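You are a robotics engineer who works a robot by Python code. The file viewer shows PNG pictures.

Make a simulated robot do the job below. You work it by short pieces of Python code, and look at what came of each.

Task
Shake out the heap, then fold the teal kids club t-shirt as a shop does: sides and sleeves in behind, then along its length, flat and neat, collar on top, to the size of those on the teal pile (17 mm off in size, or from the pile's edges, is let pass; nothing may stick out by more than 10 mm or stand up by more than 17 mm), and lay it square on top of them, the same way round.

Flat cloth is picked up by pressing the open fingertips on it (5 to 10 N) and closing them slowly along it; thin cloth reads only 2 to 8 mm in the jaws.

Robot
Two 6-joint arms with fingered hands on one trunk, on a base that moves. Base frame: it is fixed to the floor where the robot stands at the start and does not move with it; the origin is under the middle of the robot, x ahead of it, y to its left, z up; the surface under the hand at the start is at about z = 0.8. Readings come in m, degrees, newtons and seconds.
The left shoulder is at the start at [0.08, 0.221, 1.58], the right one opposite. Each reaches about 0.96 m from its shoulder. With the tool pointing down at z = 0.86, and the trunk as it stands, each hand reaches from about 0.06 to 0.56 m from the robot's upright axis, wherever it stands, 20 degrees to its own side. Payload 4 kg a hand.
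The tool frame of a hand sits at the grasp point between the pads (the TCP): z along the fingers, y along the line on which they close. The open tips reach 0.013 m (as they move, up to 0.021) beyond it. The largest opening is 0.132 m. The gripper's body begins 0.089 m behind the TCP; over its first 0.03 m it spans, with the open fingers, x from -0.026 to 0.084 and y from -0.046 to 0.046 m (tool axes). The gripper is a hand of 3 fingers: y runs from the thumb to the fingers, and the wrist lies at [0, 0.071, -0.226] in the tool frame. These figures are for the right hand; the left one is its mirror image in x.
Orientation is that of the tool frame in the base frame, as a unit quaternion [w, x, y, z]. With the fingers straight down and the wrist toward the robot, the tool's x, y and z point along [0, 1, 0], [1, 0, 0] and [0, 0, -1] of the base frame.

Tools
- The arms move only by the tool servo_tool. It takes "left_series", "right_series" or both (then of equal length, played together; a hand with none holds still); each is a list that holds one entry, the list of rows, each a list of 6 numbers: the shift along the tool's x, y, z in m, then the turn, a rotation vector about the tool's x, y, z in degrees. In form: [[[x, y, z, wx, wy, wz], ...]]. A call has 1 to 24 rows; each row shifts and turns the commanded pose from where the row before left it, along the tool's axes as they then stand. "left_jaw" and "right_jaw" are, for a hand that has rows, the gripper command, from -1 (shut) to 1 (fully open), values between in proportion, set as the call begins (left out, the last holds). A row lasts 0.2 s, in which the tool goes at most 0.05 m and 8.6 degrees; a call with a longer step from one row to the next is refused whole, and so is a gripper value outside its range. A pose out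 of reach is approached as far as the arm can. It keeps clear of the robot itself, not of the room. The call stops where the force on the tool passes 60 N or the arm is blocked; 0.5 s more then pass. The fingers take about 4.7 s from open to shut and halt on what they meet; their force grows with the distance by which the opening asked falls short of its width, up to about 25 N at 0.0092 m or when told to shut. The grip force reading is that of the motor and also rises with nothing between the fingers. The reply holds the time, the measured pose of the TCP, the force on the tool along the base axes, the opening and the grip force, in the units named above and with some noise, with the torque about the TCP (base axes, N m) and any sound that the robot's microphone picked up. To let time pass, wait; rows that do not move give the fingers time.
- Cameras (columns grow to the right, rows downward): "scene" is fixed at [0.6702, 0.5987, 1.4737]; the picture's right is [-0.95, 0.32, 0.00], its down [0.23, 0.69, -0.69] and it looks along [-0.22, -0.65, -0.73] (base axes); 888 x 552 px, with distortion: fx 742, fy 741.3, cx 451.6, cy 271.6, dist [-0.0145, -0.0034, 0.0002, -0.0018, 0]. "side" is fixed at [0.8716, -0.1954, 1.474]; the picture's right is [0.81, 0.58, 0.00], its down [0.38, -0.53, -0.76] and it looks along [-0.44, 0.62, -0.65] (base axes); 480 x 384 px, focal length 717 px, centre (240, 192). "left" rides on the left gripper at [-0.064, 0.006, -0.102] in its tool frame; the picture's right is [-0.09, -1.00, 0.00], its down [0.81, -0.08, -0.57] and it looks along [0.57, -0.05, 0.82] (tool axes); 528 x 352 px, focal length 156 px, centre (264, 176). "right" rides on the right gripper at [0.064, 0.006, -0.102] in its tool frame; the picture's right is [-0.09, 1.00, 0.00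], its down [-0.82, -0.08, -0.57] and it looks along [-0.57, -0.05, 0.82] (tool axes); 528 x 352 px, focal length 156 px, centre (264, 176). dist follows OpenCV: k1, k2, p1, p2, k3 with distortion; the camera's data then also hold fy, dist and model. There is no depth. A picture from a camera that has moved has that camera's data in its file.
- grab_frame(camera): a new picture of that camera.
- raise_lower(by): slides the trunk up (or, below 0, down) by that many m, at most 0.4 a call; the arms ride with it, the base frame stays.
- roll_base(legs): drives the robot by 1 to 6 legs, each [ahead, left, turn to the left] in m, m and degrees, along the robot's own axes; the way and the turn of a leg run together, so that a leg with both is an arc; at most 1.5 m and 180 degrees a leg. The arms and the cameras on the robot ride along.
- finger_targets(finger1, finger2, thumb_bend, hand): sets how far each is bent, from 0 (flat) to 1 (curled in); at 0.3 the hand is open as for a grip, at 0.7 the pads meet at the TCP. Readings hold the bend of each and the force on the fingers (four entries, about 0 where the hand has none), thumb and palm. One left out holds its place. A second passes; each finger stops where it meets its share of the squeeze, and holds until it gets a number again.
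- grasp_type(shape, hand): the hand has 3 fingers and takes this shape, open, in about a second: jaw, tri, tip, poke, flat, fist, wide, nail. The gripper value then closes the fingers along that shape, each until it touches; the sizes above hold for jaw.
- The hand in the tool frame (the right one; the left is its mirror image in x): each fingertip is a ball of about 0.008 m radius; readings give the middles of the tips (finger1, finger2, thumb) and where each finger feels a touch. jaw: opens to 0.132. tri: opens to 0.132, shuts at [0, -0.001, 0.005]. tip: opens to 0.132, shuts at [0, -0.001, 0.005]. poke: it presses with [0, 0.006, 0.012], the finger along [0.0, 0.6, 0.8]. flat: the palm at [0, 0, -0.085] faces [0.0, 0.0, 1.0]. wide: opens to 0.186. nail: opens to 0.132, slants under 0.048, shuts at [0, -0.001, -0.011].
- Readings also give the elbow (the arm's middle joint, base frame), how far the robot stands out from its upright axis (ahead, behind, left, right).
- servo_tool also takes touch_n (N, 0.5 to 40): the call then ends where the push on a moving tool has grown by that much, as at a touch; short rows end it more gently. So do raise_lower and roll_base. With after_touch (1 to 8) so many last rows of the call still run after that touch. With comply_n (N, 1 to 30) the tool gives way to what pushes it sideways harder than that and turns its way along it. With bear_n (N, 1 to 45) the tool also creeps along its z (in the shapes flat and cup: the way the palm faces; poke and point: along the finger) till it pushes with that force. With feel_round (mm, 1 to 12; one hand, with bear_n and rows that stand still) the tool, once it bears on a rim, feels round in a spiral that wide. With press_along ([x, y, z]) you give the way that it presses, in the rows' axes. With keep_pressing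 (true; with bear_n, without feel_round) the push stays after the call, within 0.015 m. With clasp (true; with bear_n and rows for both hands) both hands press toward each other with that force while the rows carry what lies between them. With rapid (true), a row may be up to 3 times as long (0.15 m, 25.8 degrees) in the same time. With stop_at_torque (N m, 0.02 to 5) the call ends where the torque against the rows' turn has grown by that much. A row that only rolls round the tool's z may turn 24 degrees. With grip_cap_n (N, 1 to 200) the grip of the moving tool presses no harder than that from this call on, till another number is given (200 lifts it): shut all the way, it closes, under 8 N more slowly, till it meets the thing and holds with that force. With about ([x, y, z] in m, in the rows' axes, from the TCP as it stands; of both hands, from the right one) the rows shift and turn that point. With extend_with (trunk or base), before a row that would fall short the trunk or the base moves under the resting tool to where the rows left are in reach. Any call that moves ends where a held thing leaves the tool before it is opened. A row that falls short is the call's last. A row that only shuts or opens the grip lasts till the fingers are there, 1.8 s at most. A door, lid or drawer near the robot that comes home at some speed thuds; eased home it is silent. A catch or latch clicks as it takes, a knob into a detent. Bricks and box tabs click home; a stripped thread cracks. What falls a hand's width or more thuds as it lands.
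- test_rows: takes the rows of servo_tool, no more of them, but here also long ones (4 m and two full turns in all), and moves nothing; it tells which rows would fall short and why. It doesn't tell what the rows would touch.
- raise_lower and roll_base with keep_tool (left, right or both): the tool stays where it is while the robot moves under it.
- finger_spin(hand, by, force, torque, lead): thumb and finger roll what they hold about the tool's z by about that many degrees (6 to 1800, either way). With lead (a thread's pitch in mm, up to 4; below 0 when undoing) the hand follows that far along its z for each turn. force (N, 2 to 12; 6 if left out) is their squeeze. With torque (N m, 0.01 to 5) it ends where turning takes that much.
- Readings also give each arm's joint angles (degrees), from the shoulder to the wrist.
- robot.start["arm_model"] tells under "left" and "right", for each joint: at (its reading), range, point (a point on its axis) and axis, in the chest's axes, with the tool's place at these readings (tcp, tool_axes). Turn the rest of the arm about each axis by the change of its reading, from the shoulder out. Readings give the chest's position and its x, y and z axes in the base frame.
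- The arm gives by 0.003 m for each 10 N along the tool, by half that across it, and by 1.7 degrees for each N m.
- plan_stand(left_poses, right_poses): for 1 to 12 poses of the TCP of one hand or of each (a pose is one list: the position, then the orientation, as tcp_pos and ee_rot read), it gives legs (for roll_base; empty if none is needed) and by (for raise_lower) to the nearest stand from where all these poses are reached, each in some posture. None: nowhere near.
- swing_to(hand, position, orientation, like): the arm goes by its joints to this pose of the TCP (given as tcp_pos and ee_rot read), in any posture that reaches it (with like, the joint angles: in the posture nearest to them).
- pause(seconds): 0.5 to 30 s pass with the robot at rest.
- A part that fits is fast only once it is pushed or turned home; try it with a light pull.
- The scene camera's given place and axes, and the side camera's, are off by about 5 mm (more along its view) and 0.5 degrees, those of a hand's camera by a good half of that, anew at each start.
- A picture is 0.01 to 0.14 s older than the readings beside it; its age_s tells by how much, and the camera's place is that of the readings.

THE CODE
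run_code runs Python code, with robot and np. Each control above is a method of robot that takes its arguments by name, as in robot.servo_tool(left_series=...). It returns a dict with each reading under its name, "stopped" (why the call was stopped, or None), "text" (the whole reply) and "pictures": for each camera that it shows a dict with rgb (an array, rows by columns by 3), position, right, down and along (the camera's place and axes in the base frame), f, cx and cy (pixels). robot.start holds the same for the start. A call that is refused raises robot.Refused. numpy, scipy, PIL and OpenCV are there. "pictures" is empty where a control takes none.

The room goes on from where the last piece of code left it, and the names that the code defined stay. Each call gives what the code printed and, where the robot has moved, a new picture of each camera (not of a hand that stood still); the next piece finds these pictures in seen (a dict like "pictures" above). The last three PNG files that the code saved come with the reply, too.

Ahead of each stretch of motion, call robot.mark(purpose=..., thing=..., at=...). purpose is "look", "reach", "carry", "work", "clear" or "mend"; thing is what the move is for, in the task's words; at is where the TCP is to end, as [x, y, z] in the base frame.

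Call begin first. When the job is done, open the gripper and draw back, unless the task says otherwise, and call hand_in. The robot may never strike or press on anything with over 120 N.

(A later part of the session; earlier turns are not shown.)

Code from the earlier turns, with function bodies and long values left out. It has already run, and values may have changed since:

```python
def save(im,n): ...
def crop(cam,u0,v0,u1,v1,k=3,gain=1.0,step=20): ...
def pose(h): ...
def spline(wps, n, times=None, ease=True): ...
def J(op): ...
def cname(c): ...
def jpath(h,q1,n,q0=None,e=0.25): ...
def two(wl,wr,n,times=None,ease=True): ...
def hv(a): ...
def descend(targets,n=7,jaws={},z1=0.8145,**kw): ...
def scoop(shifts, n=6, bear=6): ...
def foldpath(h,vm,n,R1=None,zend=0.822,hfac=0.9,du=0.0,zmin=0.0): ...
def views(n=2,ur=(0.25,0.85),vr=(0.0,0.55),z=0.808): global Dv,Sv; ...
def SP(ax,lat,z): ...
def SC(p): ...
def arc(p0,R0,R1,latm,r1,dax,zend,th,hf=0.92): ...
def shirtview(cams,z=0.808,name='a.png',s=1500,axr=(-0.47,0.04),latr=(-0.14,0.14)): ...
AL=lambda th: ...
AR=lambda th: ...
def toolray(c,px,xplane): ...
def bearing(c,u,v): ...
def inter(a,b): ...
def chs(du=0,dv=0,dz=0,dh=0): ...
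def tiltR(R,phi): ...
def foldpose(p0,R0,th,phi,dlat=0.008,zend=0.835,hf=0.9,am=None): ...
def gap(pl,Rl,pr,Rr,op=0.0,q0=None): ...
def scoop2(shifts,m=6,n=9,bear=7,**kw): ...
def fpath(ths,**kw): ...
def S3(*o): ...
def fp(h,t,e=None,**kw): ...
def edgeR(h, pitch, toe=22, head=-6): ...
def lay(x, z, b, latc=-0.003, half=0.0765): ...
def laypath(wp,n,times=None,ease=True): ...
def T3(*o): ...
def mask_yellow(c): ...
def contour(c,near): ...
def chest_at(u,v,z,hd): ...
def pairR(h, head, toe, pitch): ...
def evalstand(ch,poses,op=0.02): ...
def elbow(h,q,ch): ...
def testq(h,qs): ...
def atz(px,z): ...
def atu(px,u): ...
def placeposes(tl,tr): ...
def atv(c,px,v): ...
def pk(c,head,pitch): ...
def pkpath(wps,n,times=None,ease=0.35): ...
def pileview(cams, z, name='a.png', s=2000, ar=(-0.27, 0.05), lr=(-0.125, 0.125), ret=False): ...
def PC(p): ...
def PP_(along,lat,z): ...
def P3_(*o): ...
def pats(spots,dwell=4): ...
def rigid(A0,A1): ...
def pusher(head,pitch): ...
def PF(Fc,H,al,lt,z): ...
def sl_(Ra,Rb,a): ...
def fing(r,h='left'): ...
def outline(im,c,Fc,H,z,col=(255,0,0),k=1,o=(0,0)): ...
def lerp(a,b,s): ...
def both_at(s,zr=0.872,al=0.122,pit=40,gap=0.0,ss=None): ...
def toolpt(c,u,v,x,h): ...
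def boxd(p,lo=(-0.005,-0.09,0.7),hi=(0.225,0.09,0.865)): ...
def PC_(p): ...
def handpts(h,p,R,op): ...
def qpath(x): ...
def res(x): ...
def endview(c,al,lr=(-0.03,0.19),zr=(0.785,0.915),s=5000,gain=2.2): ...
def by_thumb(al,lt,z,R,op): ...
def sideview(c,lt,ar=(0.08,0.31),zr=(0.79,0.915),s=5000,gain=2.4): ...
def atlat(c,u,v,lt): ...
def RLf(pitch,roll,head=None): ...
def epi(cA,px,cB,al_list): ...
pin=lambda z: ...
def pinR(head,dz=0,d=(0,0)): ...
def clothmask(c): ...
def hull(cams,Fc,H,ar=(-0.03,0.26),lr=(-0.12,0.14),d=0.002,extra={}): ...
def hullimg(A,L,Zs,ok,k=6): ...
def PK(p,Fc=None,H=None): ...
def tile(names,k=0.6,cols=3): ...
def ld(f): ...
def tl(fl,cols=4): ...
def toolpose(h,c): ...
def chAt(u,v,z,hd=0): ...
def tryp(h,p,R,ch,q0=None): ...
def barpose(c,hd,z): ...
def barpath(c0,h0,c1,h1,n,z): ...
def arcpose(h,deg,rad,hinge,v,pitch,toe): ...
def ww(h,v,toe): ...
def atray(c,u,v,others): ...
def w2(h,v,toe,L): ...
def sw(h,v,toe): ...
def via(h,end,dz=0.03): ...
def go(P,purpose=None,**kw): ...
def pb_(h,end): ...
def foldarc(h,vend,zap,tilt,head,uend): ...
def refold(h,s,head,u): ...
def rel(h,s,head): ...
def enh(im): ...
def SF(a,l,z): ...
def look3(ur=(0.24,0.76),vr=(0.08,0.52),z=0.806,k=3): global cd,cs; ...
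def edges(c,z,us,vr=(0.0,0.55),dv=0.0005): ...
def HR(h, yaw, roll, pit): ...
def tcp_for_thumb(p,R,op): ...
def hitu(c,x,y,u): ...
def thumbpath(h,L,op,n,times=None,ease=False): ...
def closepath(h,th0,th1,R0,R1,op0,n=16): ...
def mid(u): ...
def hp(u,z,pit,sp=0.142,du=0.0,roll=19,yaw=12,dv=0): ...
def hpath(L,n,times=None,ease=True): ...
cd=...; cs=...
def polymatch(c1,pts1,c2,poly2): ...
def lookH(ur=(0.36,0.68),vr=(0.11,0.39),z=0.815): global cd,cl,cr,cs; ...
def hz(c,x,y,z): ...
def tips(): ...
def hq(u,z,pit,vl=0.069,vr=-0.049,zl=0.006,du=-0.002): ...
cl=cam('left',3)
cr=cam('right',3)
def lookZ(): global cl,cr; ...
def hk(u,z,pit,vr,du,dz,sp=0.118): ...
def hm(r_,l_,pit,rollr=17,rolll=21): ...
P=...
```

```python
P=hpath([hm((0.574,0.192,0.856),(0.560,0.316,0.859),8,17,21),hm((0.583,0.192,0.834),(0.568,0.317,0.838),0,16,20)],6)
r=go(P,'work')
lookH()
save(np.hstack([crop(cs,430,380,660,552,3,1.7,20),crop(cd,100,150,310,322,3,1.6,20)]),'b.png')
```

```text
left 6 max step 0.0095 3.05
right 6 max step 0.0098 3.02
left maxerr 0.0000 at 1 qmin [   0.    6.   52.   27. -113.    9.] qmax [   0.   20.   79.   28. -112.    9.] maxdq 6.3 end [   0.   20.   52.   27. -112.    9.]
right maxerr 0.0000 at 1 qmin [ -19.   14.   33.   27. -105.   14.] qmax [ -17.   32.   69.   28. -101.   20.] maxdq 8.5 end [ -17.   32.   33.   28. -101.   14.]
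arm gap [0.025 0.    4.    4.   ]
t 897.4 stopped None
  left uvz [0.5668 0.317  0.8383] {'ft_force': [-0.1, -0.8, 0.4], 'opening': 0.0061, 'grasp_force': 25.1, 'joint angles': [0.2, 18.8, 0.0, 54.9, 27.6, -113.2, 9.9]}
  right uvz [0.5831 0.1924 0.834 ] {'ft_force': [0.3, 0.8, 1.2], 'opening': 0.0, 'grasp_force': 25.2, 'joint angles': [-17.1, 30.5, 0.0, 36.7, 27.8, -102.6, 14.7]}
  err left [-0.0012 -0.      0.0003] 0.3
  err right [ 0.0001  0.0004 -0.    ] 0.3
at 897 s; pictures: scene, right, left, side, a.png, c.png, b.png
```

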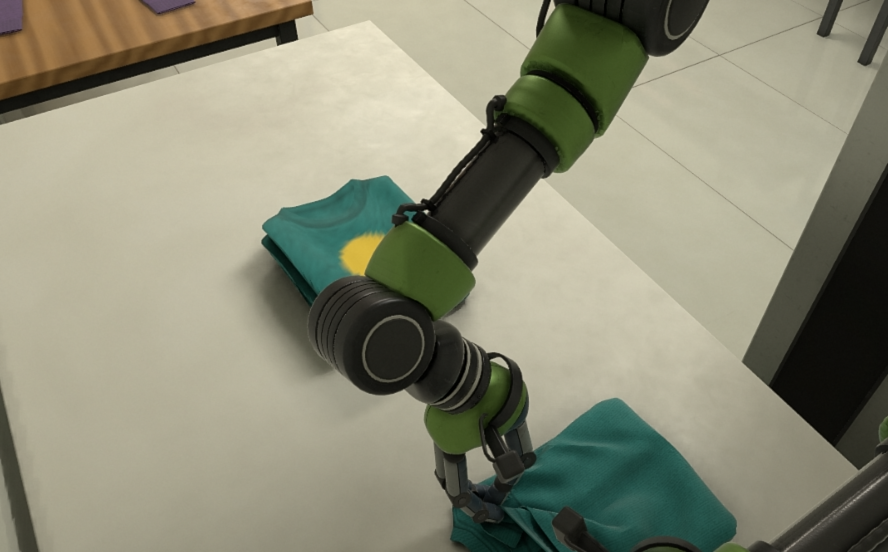

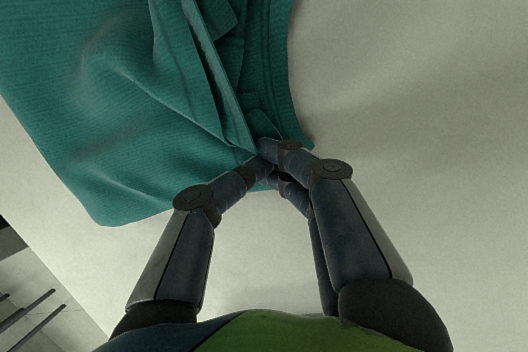

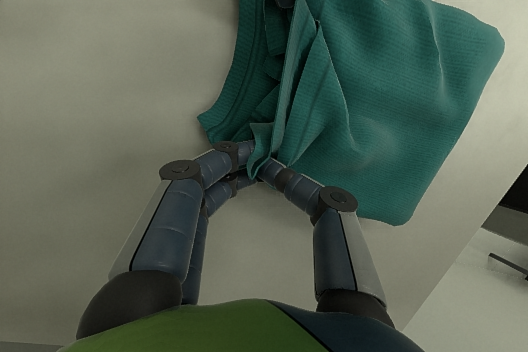

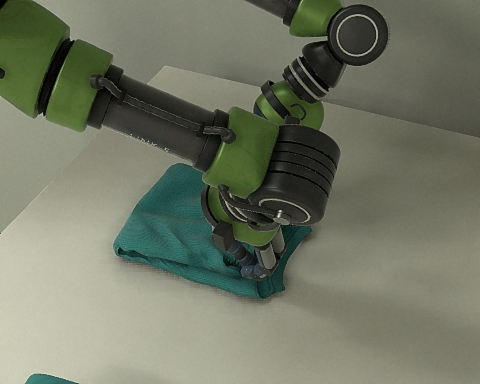

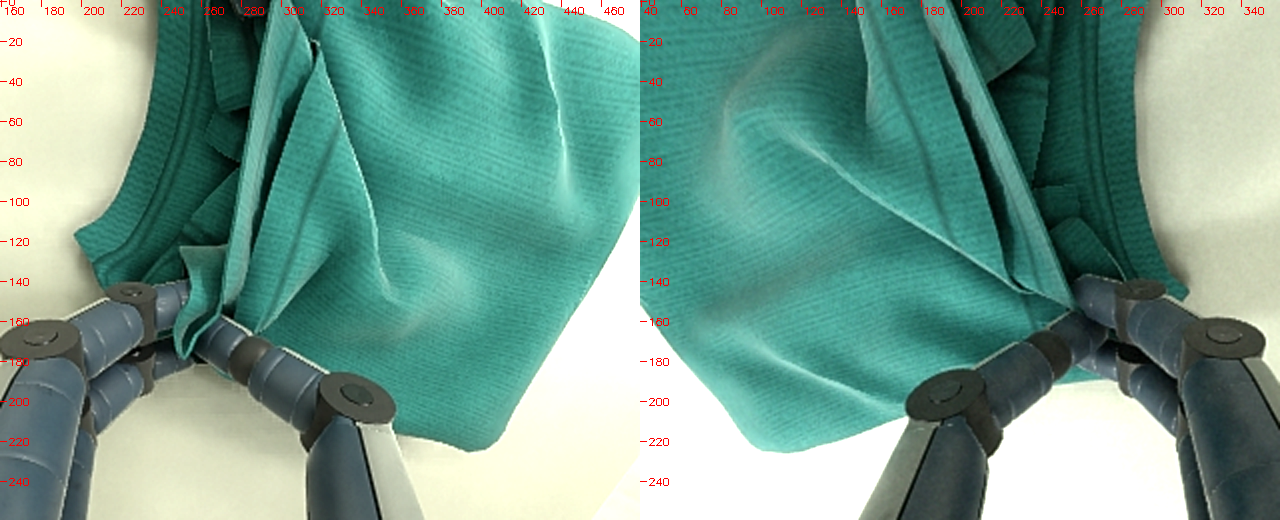

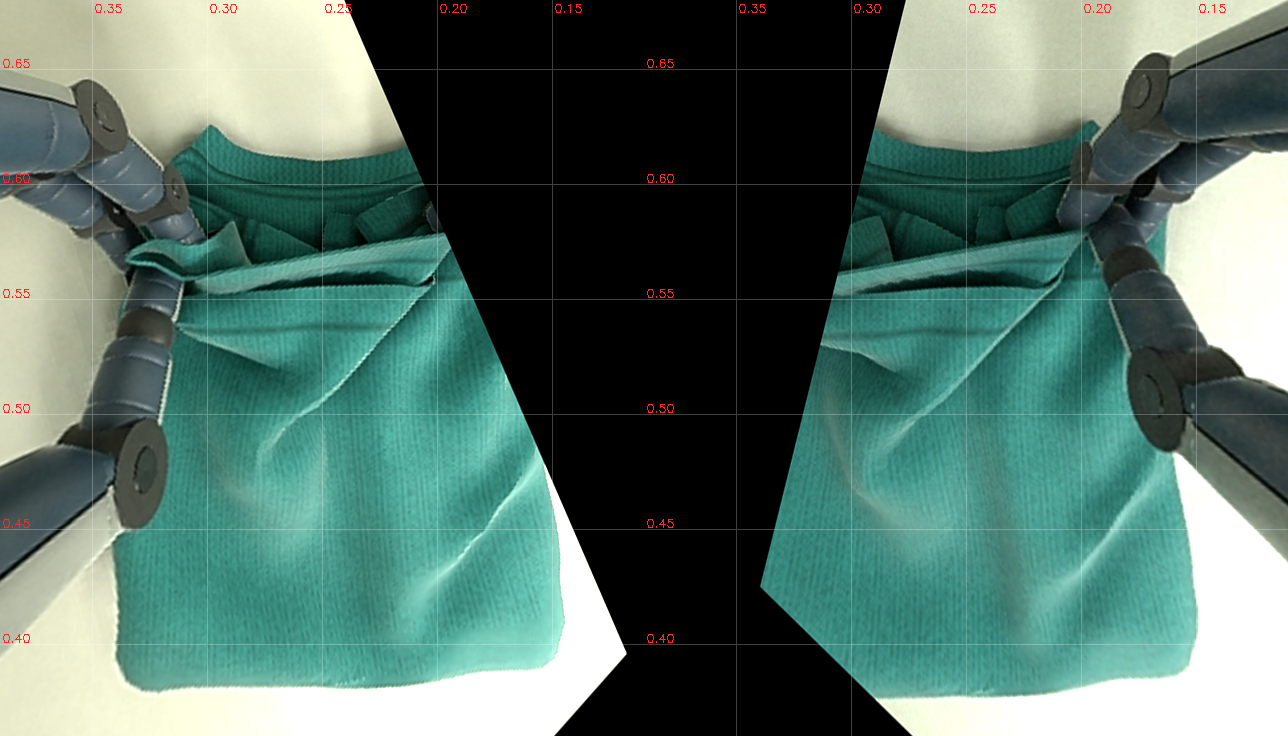

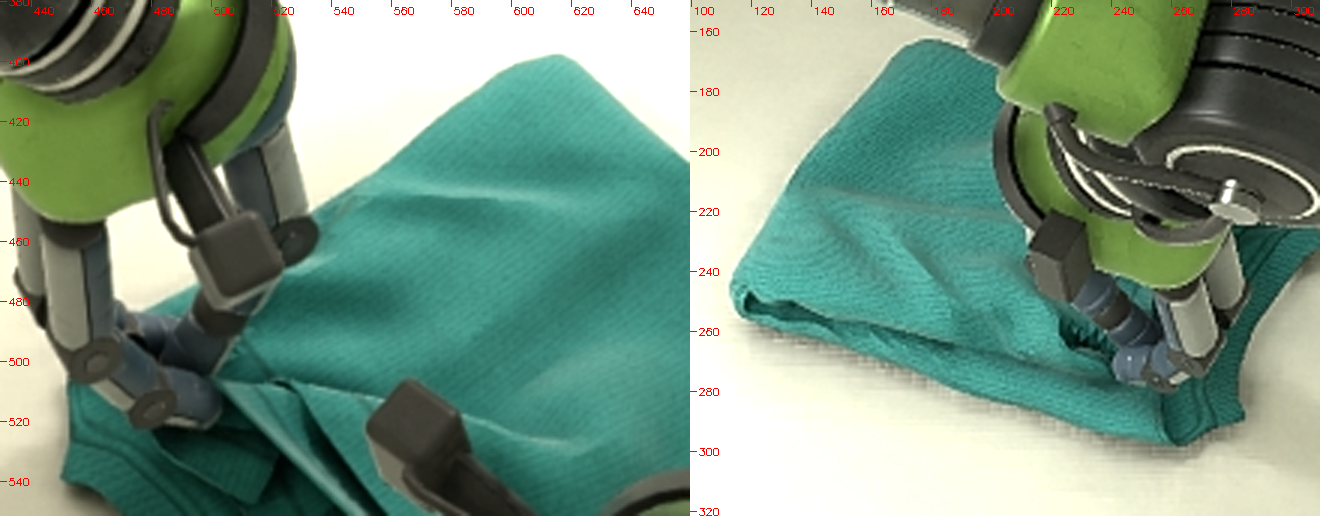

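```python
print('fold edge',[np.round(hz(cs,*p,0.82)[:2],3).tolist() for p in [(620,399),(665,440),(700,484),(735,520)]],[np.round(hz(cd,*p,0.82)[:2],3).tolist() for p in [(113,243),(132,210),(150,188),(168,167)]])
save(crop(cs,440,380,760,552,4,1.7,20),'a.png'); save(crop(cd,100,150,320,310,6,1.6,20),'b.png')
save(np.hstack([crop(cl,200,60,400,240,4,2.1,10),crop(cr,150,60,330,240,4,1.9,10)]),'c.png')
```

```text
fold edge [[0.403, 0.163], [0.396, 0.225], [0.399, 0.279], [0.397, 0.322]] [[0.404, 0.164], [0.394, 0.229], [0.394, 0.28], [0.395, 0.332]]
at 897 s; pictures: a.png, b.png, c.png
```

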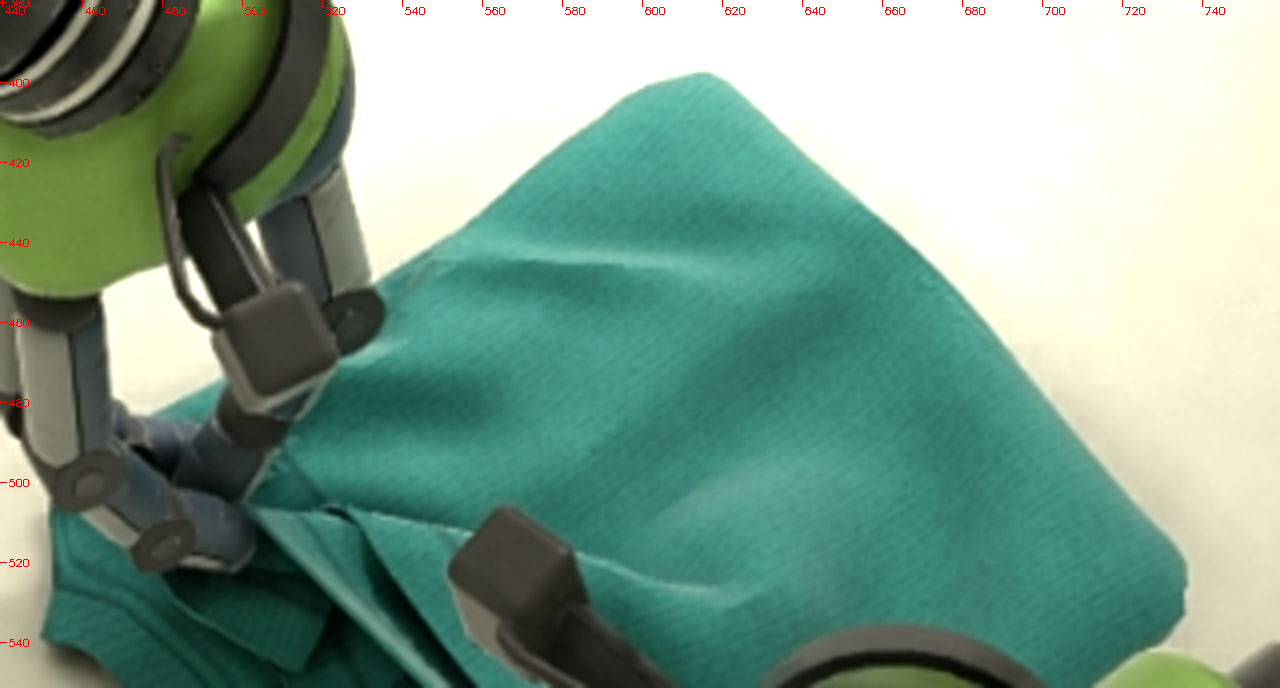

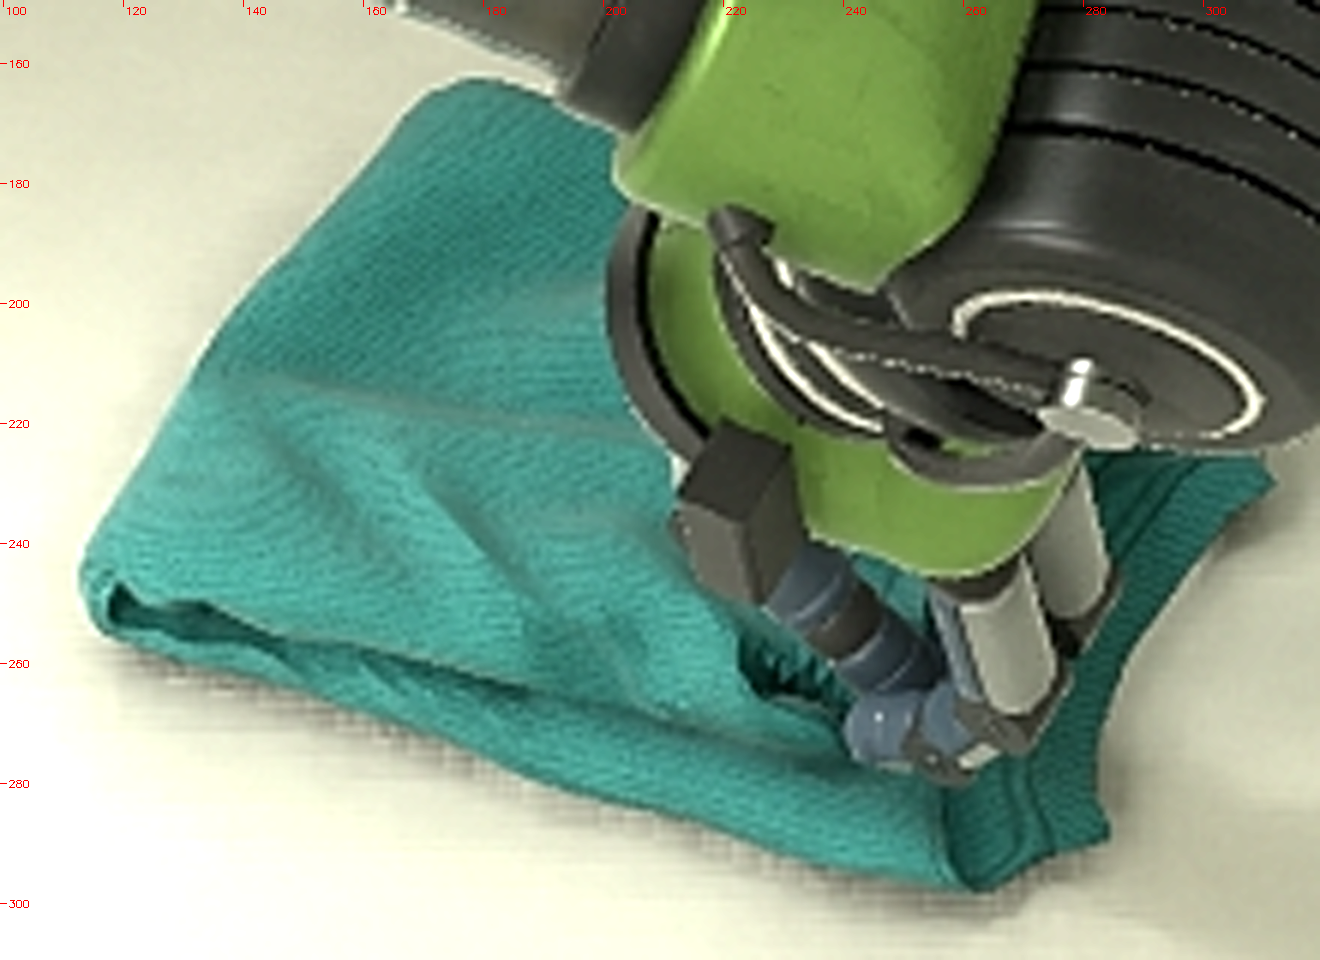

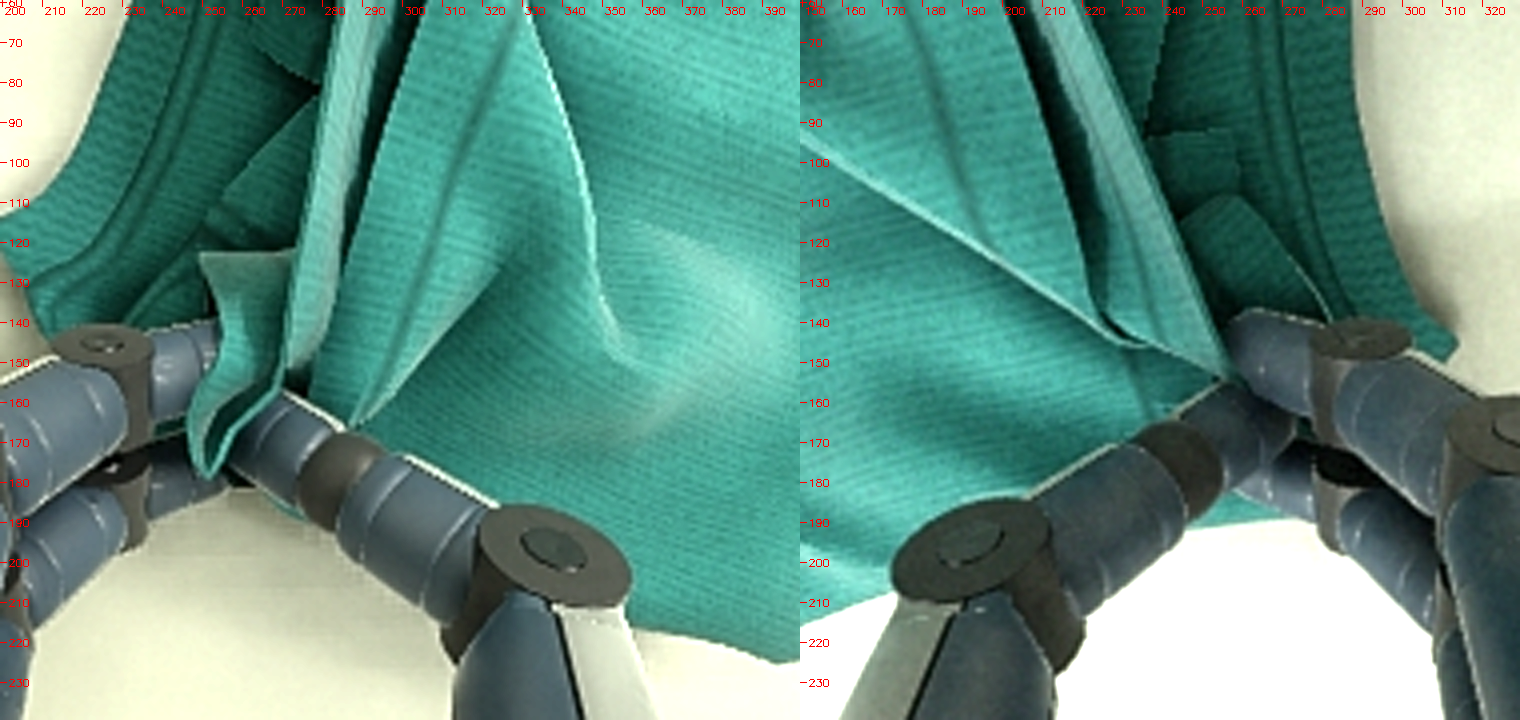

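```python
P=hpath([hm((0.586,0.192,0.866),(0.572,0.316,0.869),11,17,21),hm((0.596,0.192,0.853),(0.582,0.316,0.856),7,17,21),hm((0.599,0.192,0.833),(0.585,0.317,0.836),2,16,20)],9)
r=go(P,'work')
lookH()
save(np.hstack([crop(cs,430,380,660,552,3,1.7,20),crop(cd,100,150,310,322,3,1.6,20)]),'b.png')
```

```text
left 9 max step 0.013 2.81
right 9 max step 0.0131 2.8
left maxerr 0.0000 at 1 qmin [   0.   11.   49.   27. -115.    8.] qmax [   0.   22.   71.   28. -110.   11.] maxdq 7.4 end [   0.   22.   49.   27. -110.    8.]
right maxerr 0.0000 at 2 qmin [ -18.   19.   28.   27. -107.   12.] qmax [-17.  35.  61.  28. -98.  18.] maxdq 9.1 end [-17.  35.  28.  27. -98.  12.]
arm gap [0.026 8.    4.    4.   ]
t 900.5 stopped None
  left uvz [0.5859 0.317  0.8349] {'ft_force': [-0.3, -1.1, 1.1], 'opening': 0.0061, 'grasp_force': 24.9, 'joint angles': [0.2, 21.5, 0.0, 50.7, 26.9, -110.2, 8.3]}
  right uvz [0.5993 0.1917 0.8334] {'ft_force': [0.5, 0.7, 0.5], 'opening': 0.0, 'grasp_force': 25.4, 'joint angles': [-16.6, 32.7, 0.0, 33.1, 27.1, -99.7, 13.0]}
  err left [ 0.0009  0.     -0.0011] 0.2
  err right [ 0.0003 -0.0003  0.0004] 0.3
at 901 s; pictures: scene, right, left, side, a.png, c.png, b.png
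```

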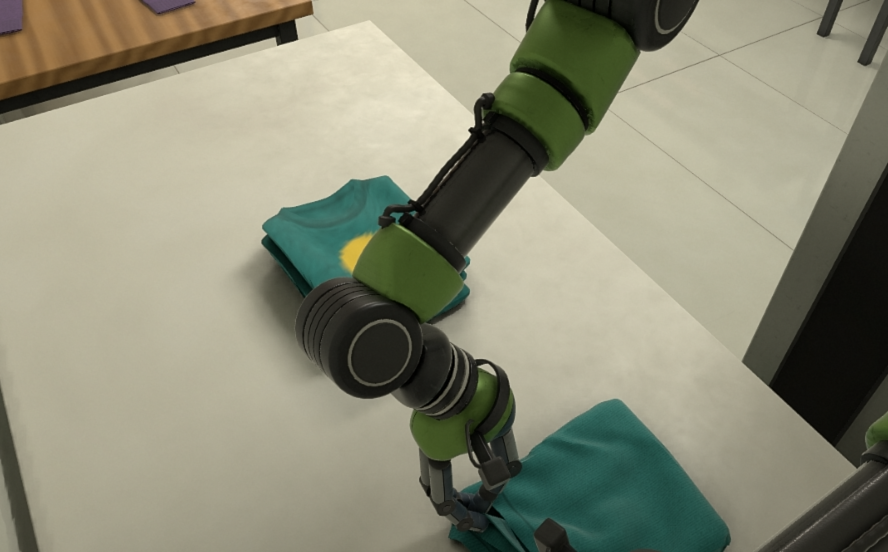

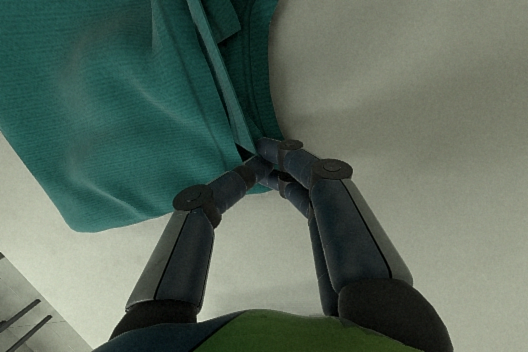

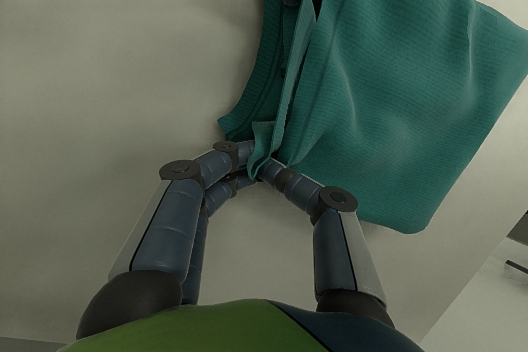

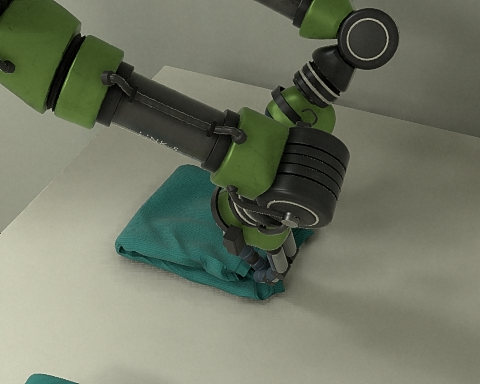

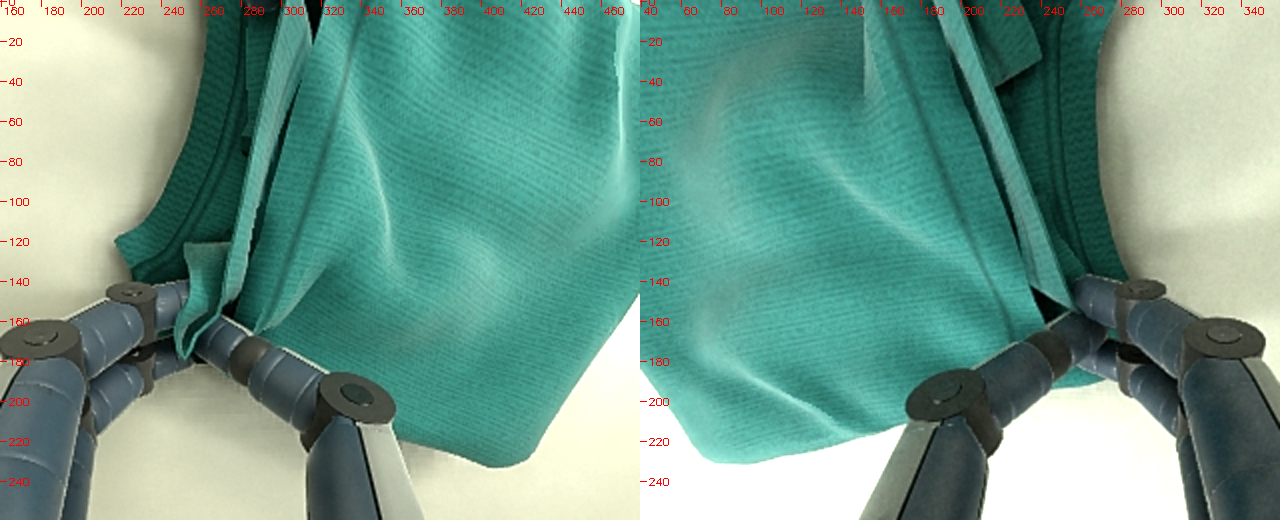

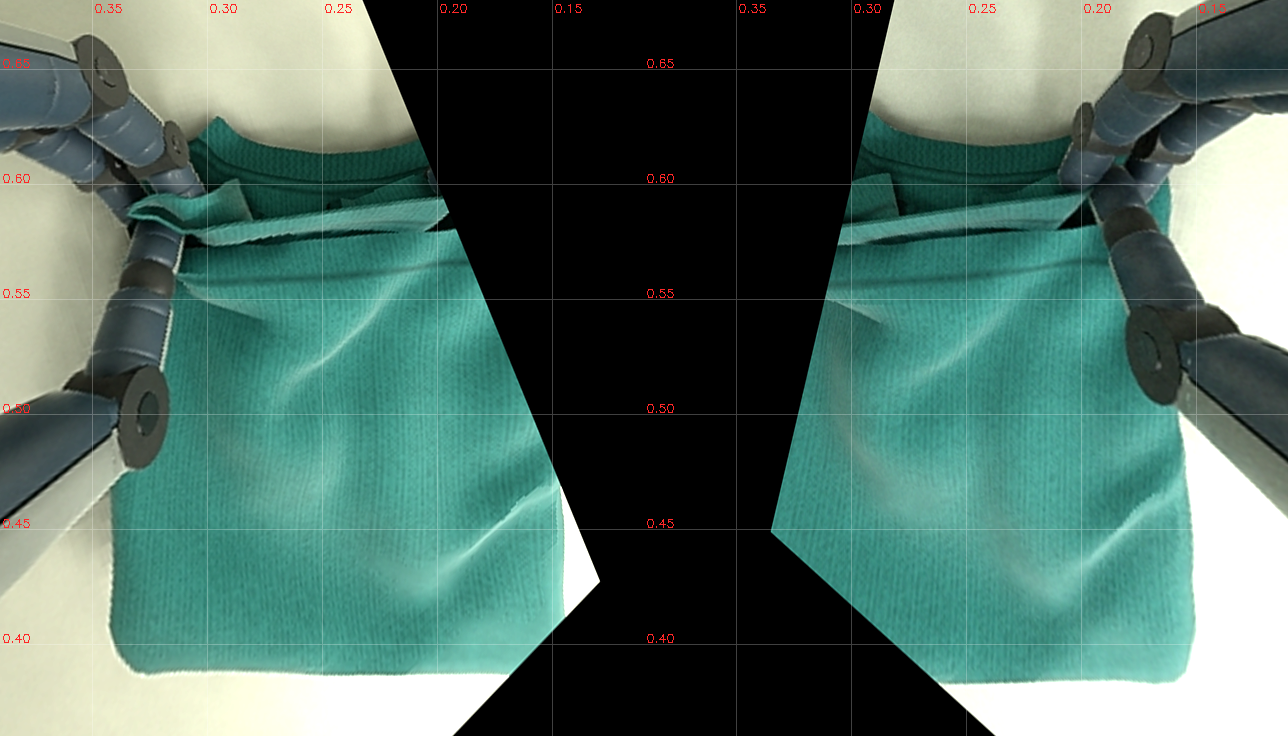

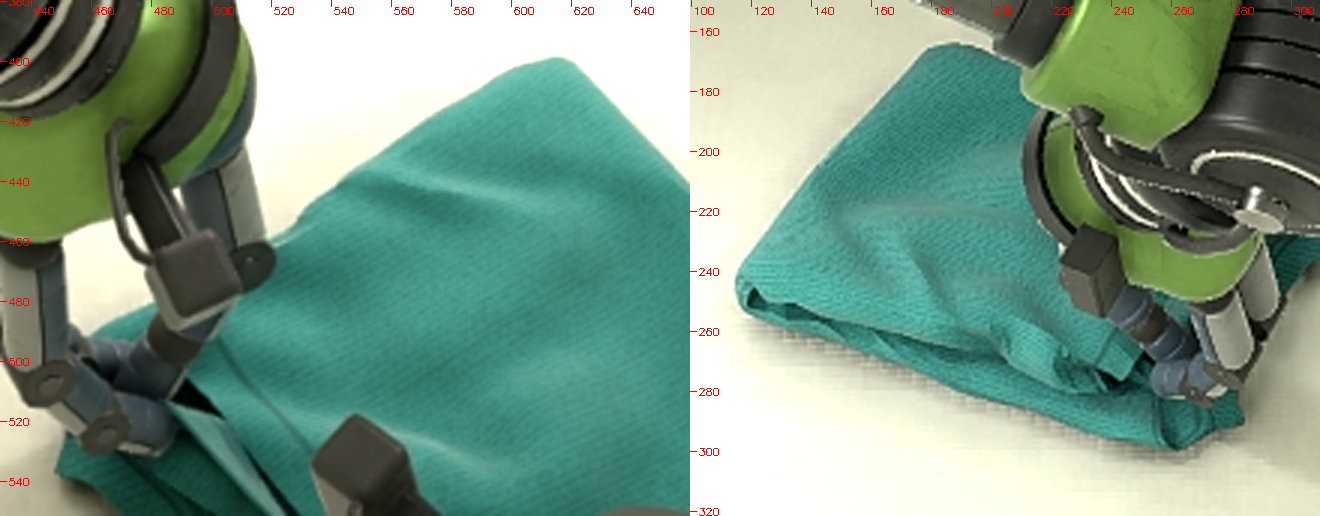

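```python
A=hm((0.598,0.193,0.841),(0.586,0.317,0.843),8,16,20)
P={h:spline([pose(h),A[h]],4,None,True)+[A[h]]*4 for h in A}
r=go(P,'clear',left_jaw=J(0.04),right_jaw=J(0.04))
lookH(); tips()
save(np.hstack([crop(cs,430,380,660,552,3,1.7,20),crop(cd,100,150,310,322,3,1.6,20)]),'b.png')
```

```text
left 8 max step 0.0025 1.91
right 8 max step 0.0024 1.85
left maxerr 0.0000 at 1 qmin [   0.   17.   51.   26. -110.    8.] qmax [   0.   21.   60.   27. -109.    8.] maxdq 3.7 end [   0.   17.   60.   26. -109.    8.]
right maxerr 0.0000 at 2 qmin [ -17.   26.   34.   26. -100.   13.] qmax [-17.  33.  47.  27. -99.  15.] maxdq 6.1 end [ -17.   26.   47.   26. -100.   15.]
arm gap [0.025 3.    4.    4.   ]
t 902.2 stopped None
  left uvz [0.5854 0.3163 0.8429] {'ft_force': [-0.3, -0.7, 0.2], 'opening': 0.0394, 'grasp_force': 0.1, 'joint angles': [-0.2, 15.7, 0.0, 61.8, 26.4, -109.2, 8.4]}
  right uvz [0.5971 0.1929 0.8417] {'ft_force': [0.8, 0.5, 0.2], 'opening': 0.041, 'grasp_force': 0.0, 'joint angles': [-17.6, 24.3, 0.0, 49.9, 26.2, -101.4, 16.2]}
  err left [-0.0006 -0.0007 -0.0001] 0.3
  err right [-0.0009 -0.0001  0.0007] 0.4
left [[0.6159, 0.3104, 0.8447], [0.6112, 0.3325, 0.835], [0.5582, 0.3073, 0.8372]] [0.0, 0.0, 0.1, 0.0, 0.0, 0.0]
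right [[0.6268, 0.2024, 0.8427], [0.6234, 0.1795, 0.8359], [0.5687, 0.1984, 0.8351]] [0.0, 0.1, 0.0, 0.0, 0.0, 0.1]
at 902 s; pictures: scene, right, left, side, a.png, c.png, b.png
```

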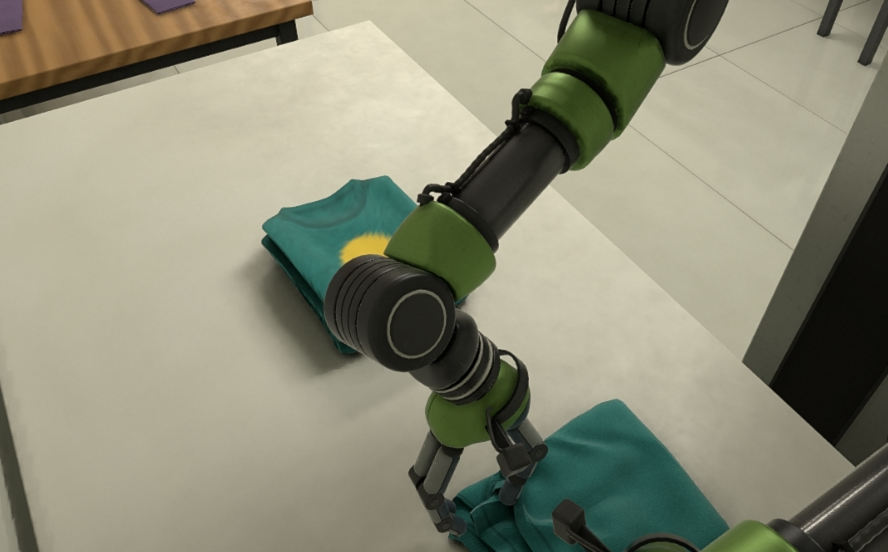

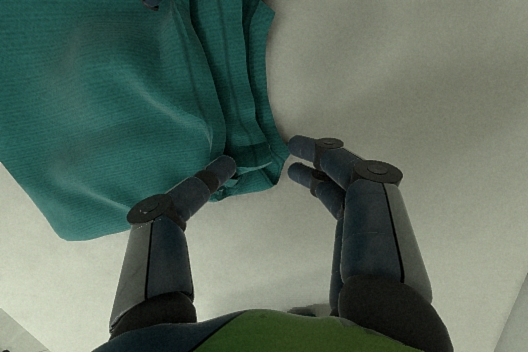

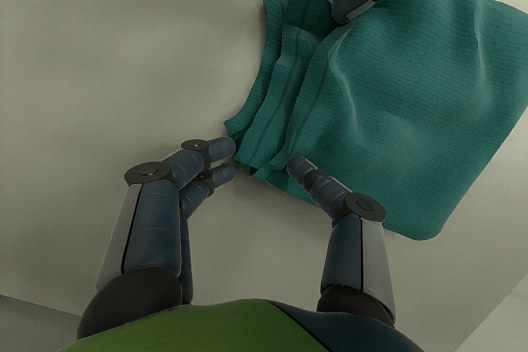

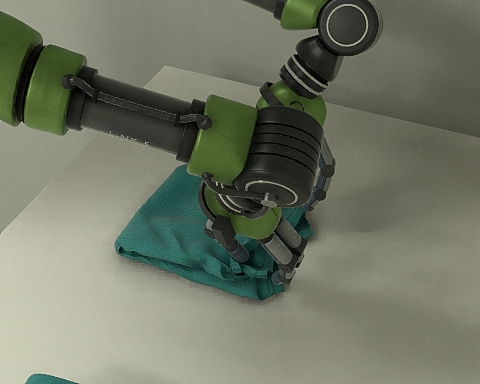

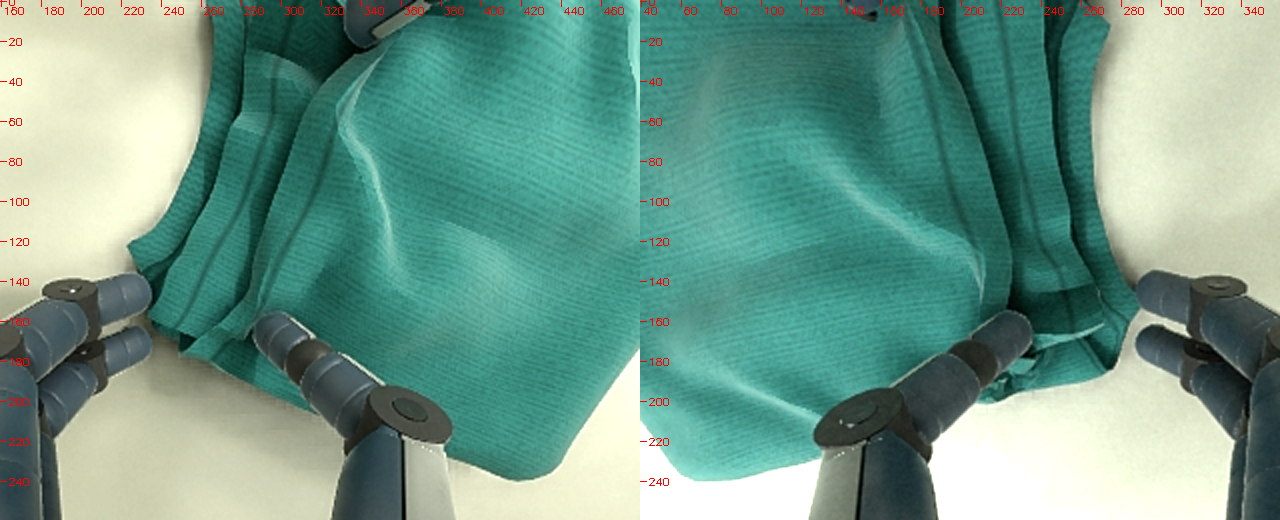

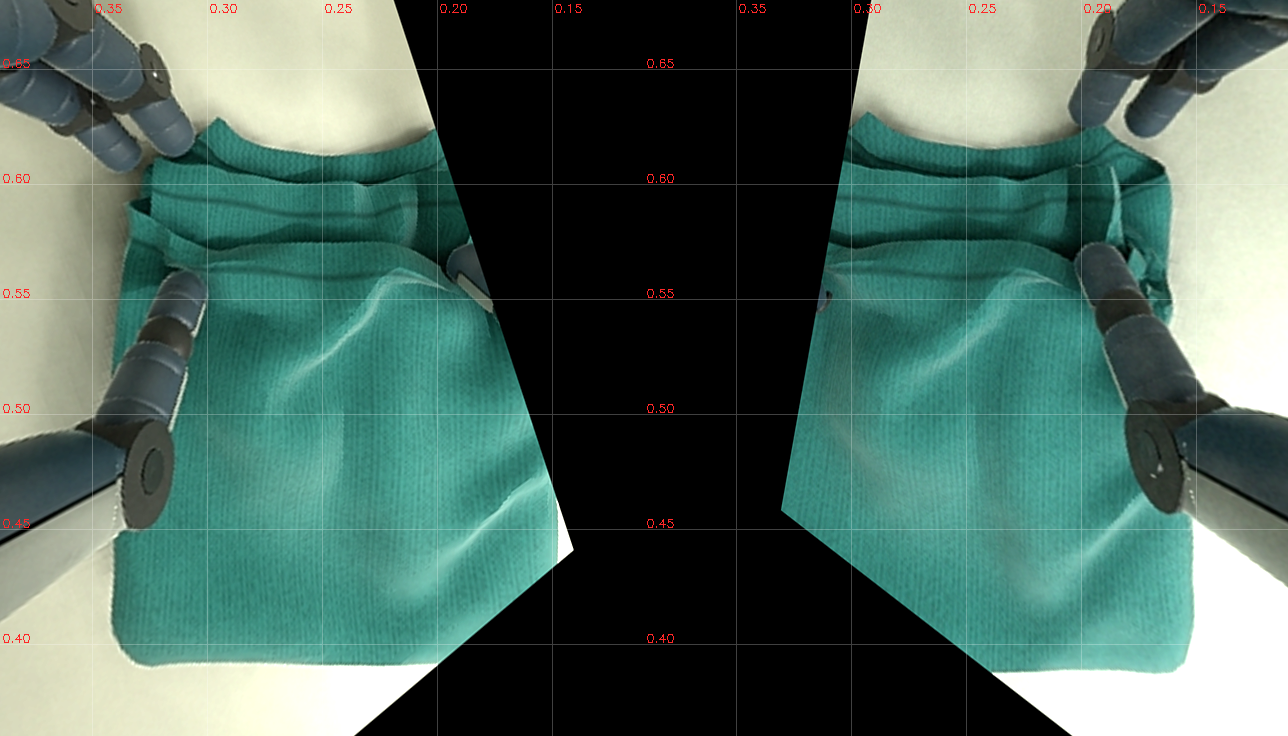

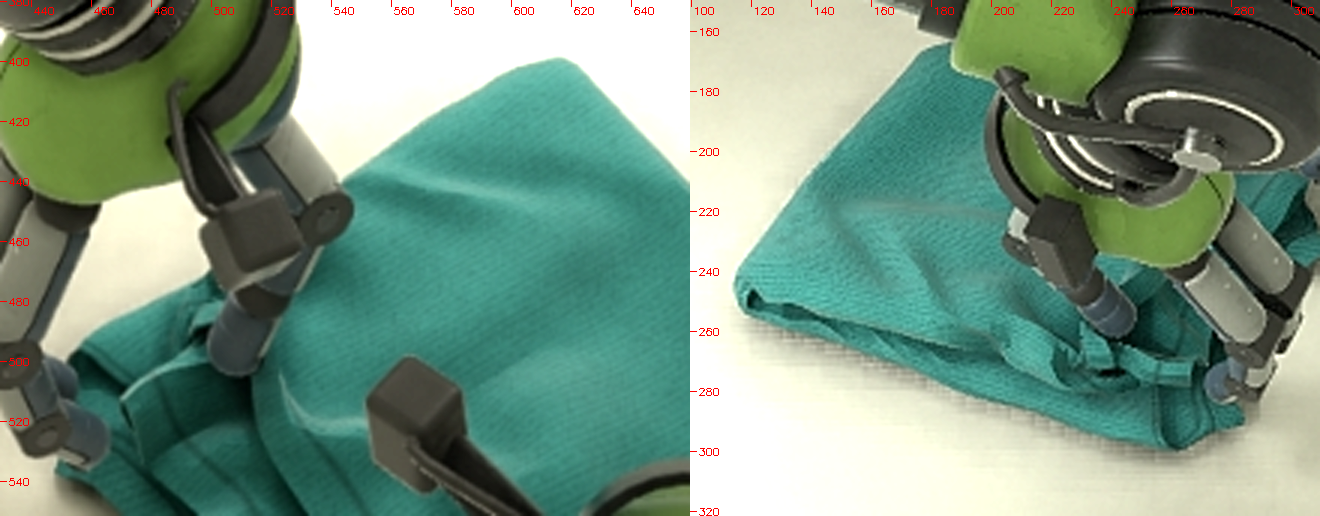

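```python
save(crop(cd,180,230,300,310,10,1.8,10),'a.png'); save(crop(cs,440,440,560,552,8,1.9,10),'b.png'); save(crop(cr,160,110,300,220,8,2.2,10),'c.png')
```

```text
at 902 s; pictures: a.png, b.png, c.png
```

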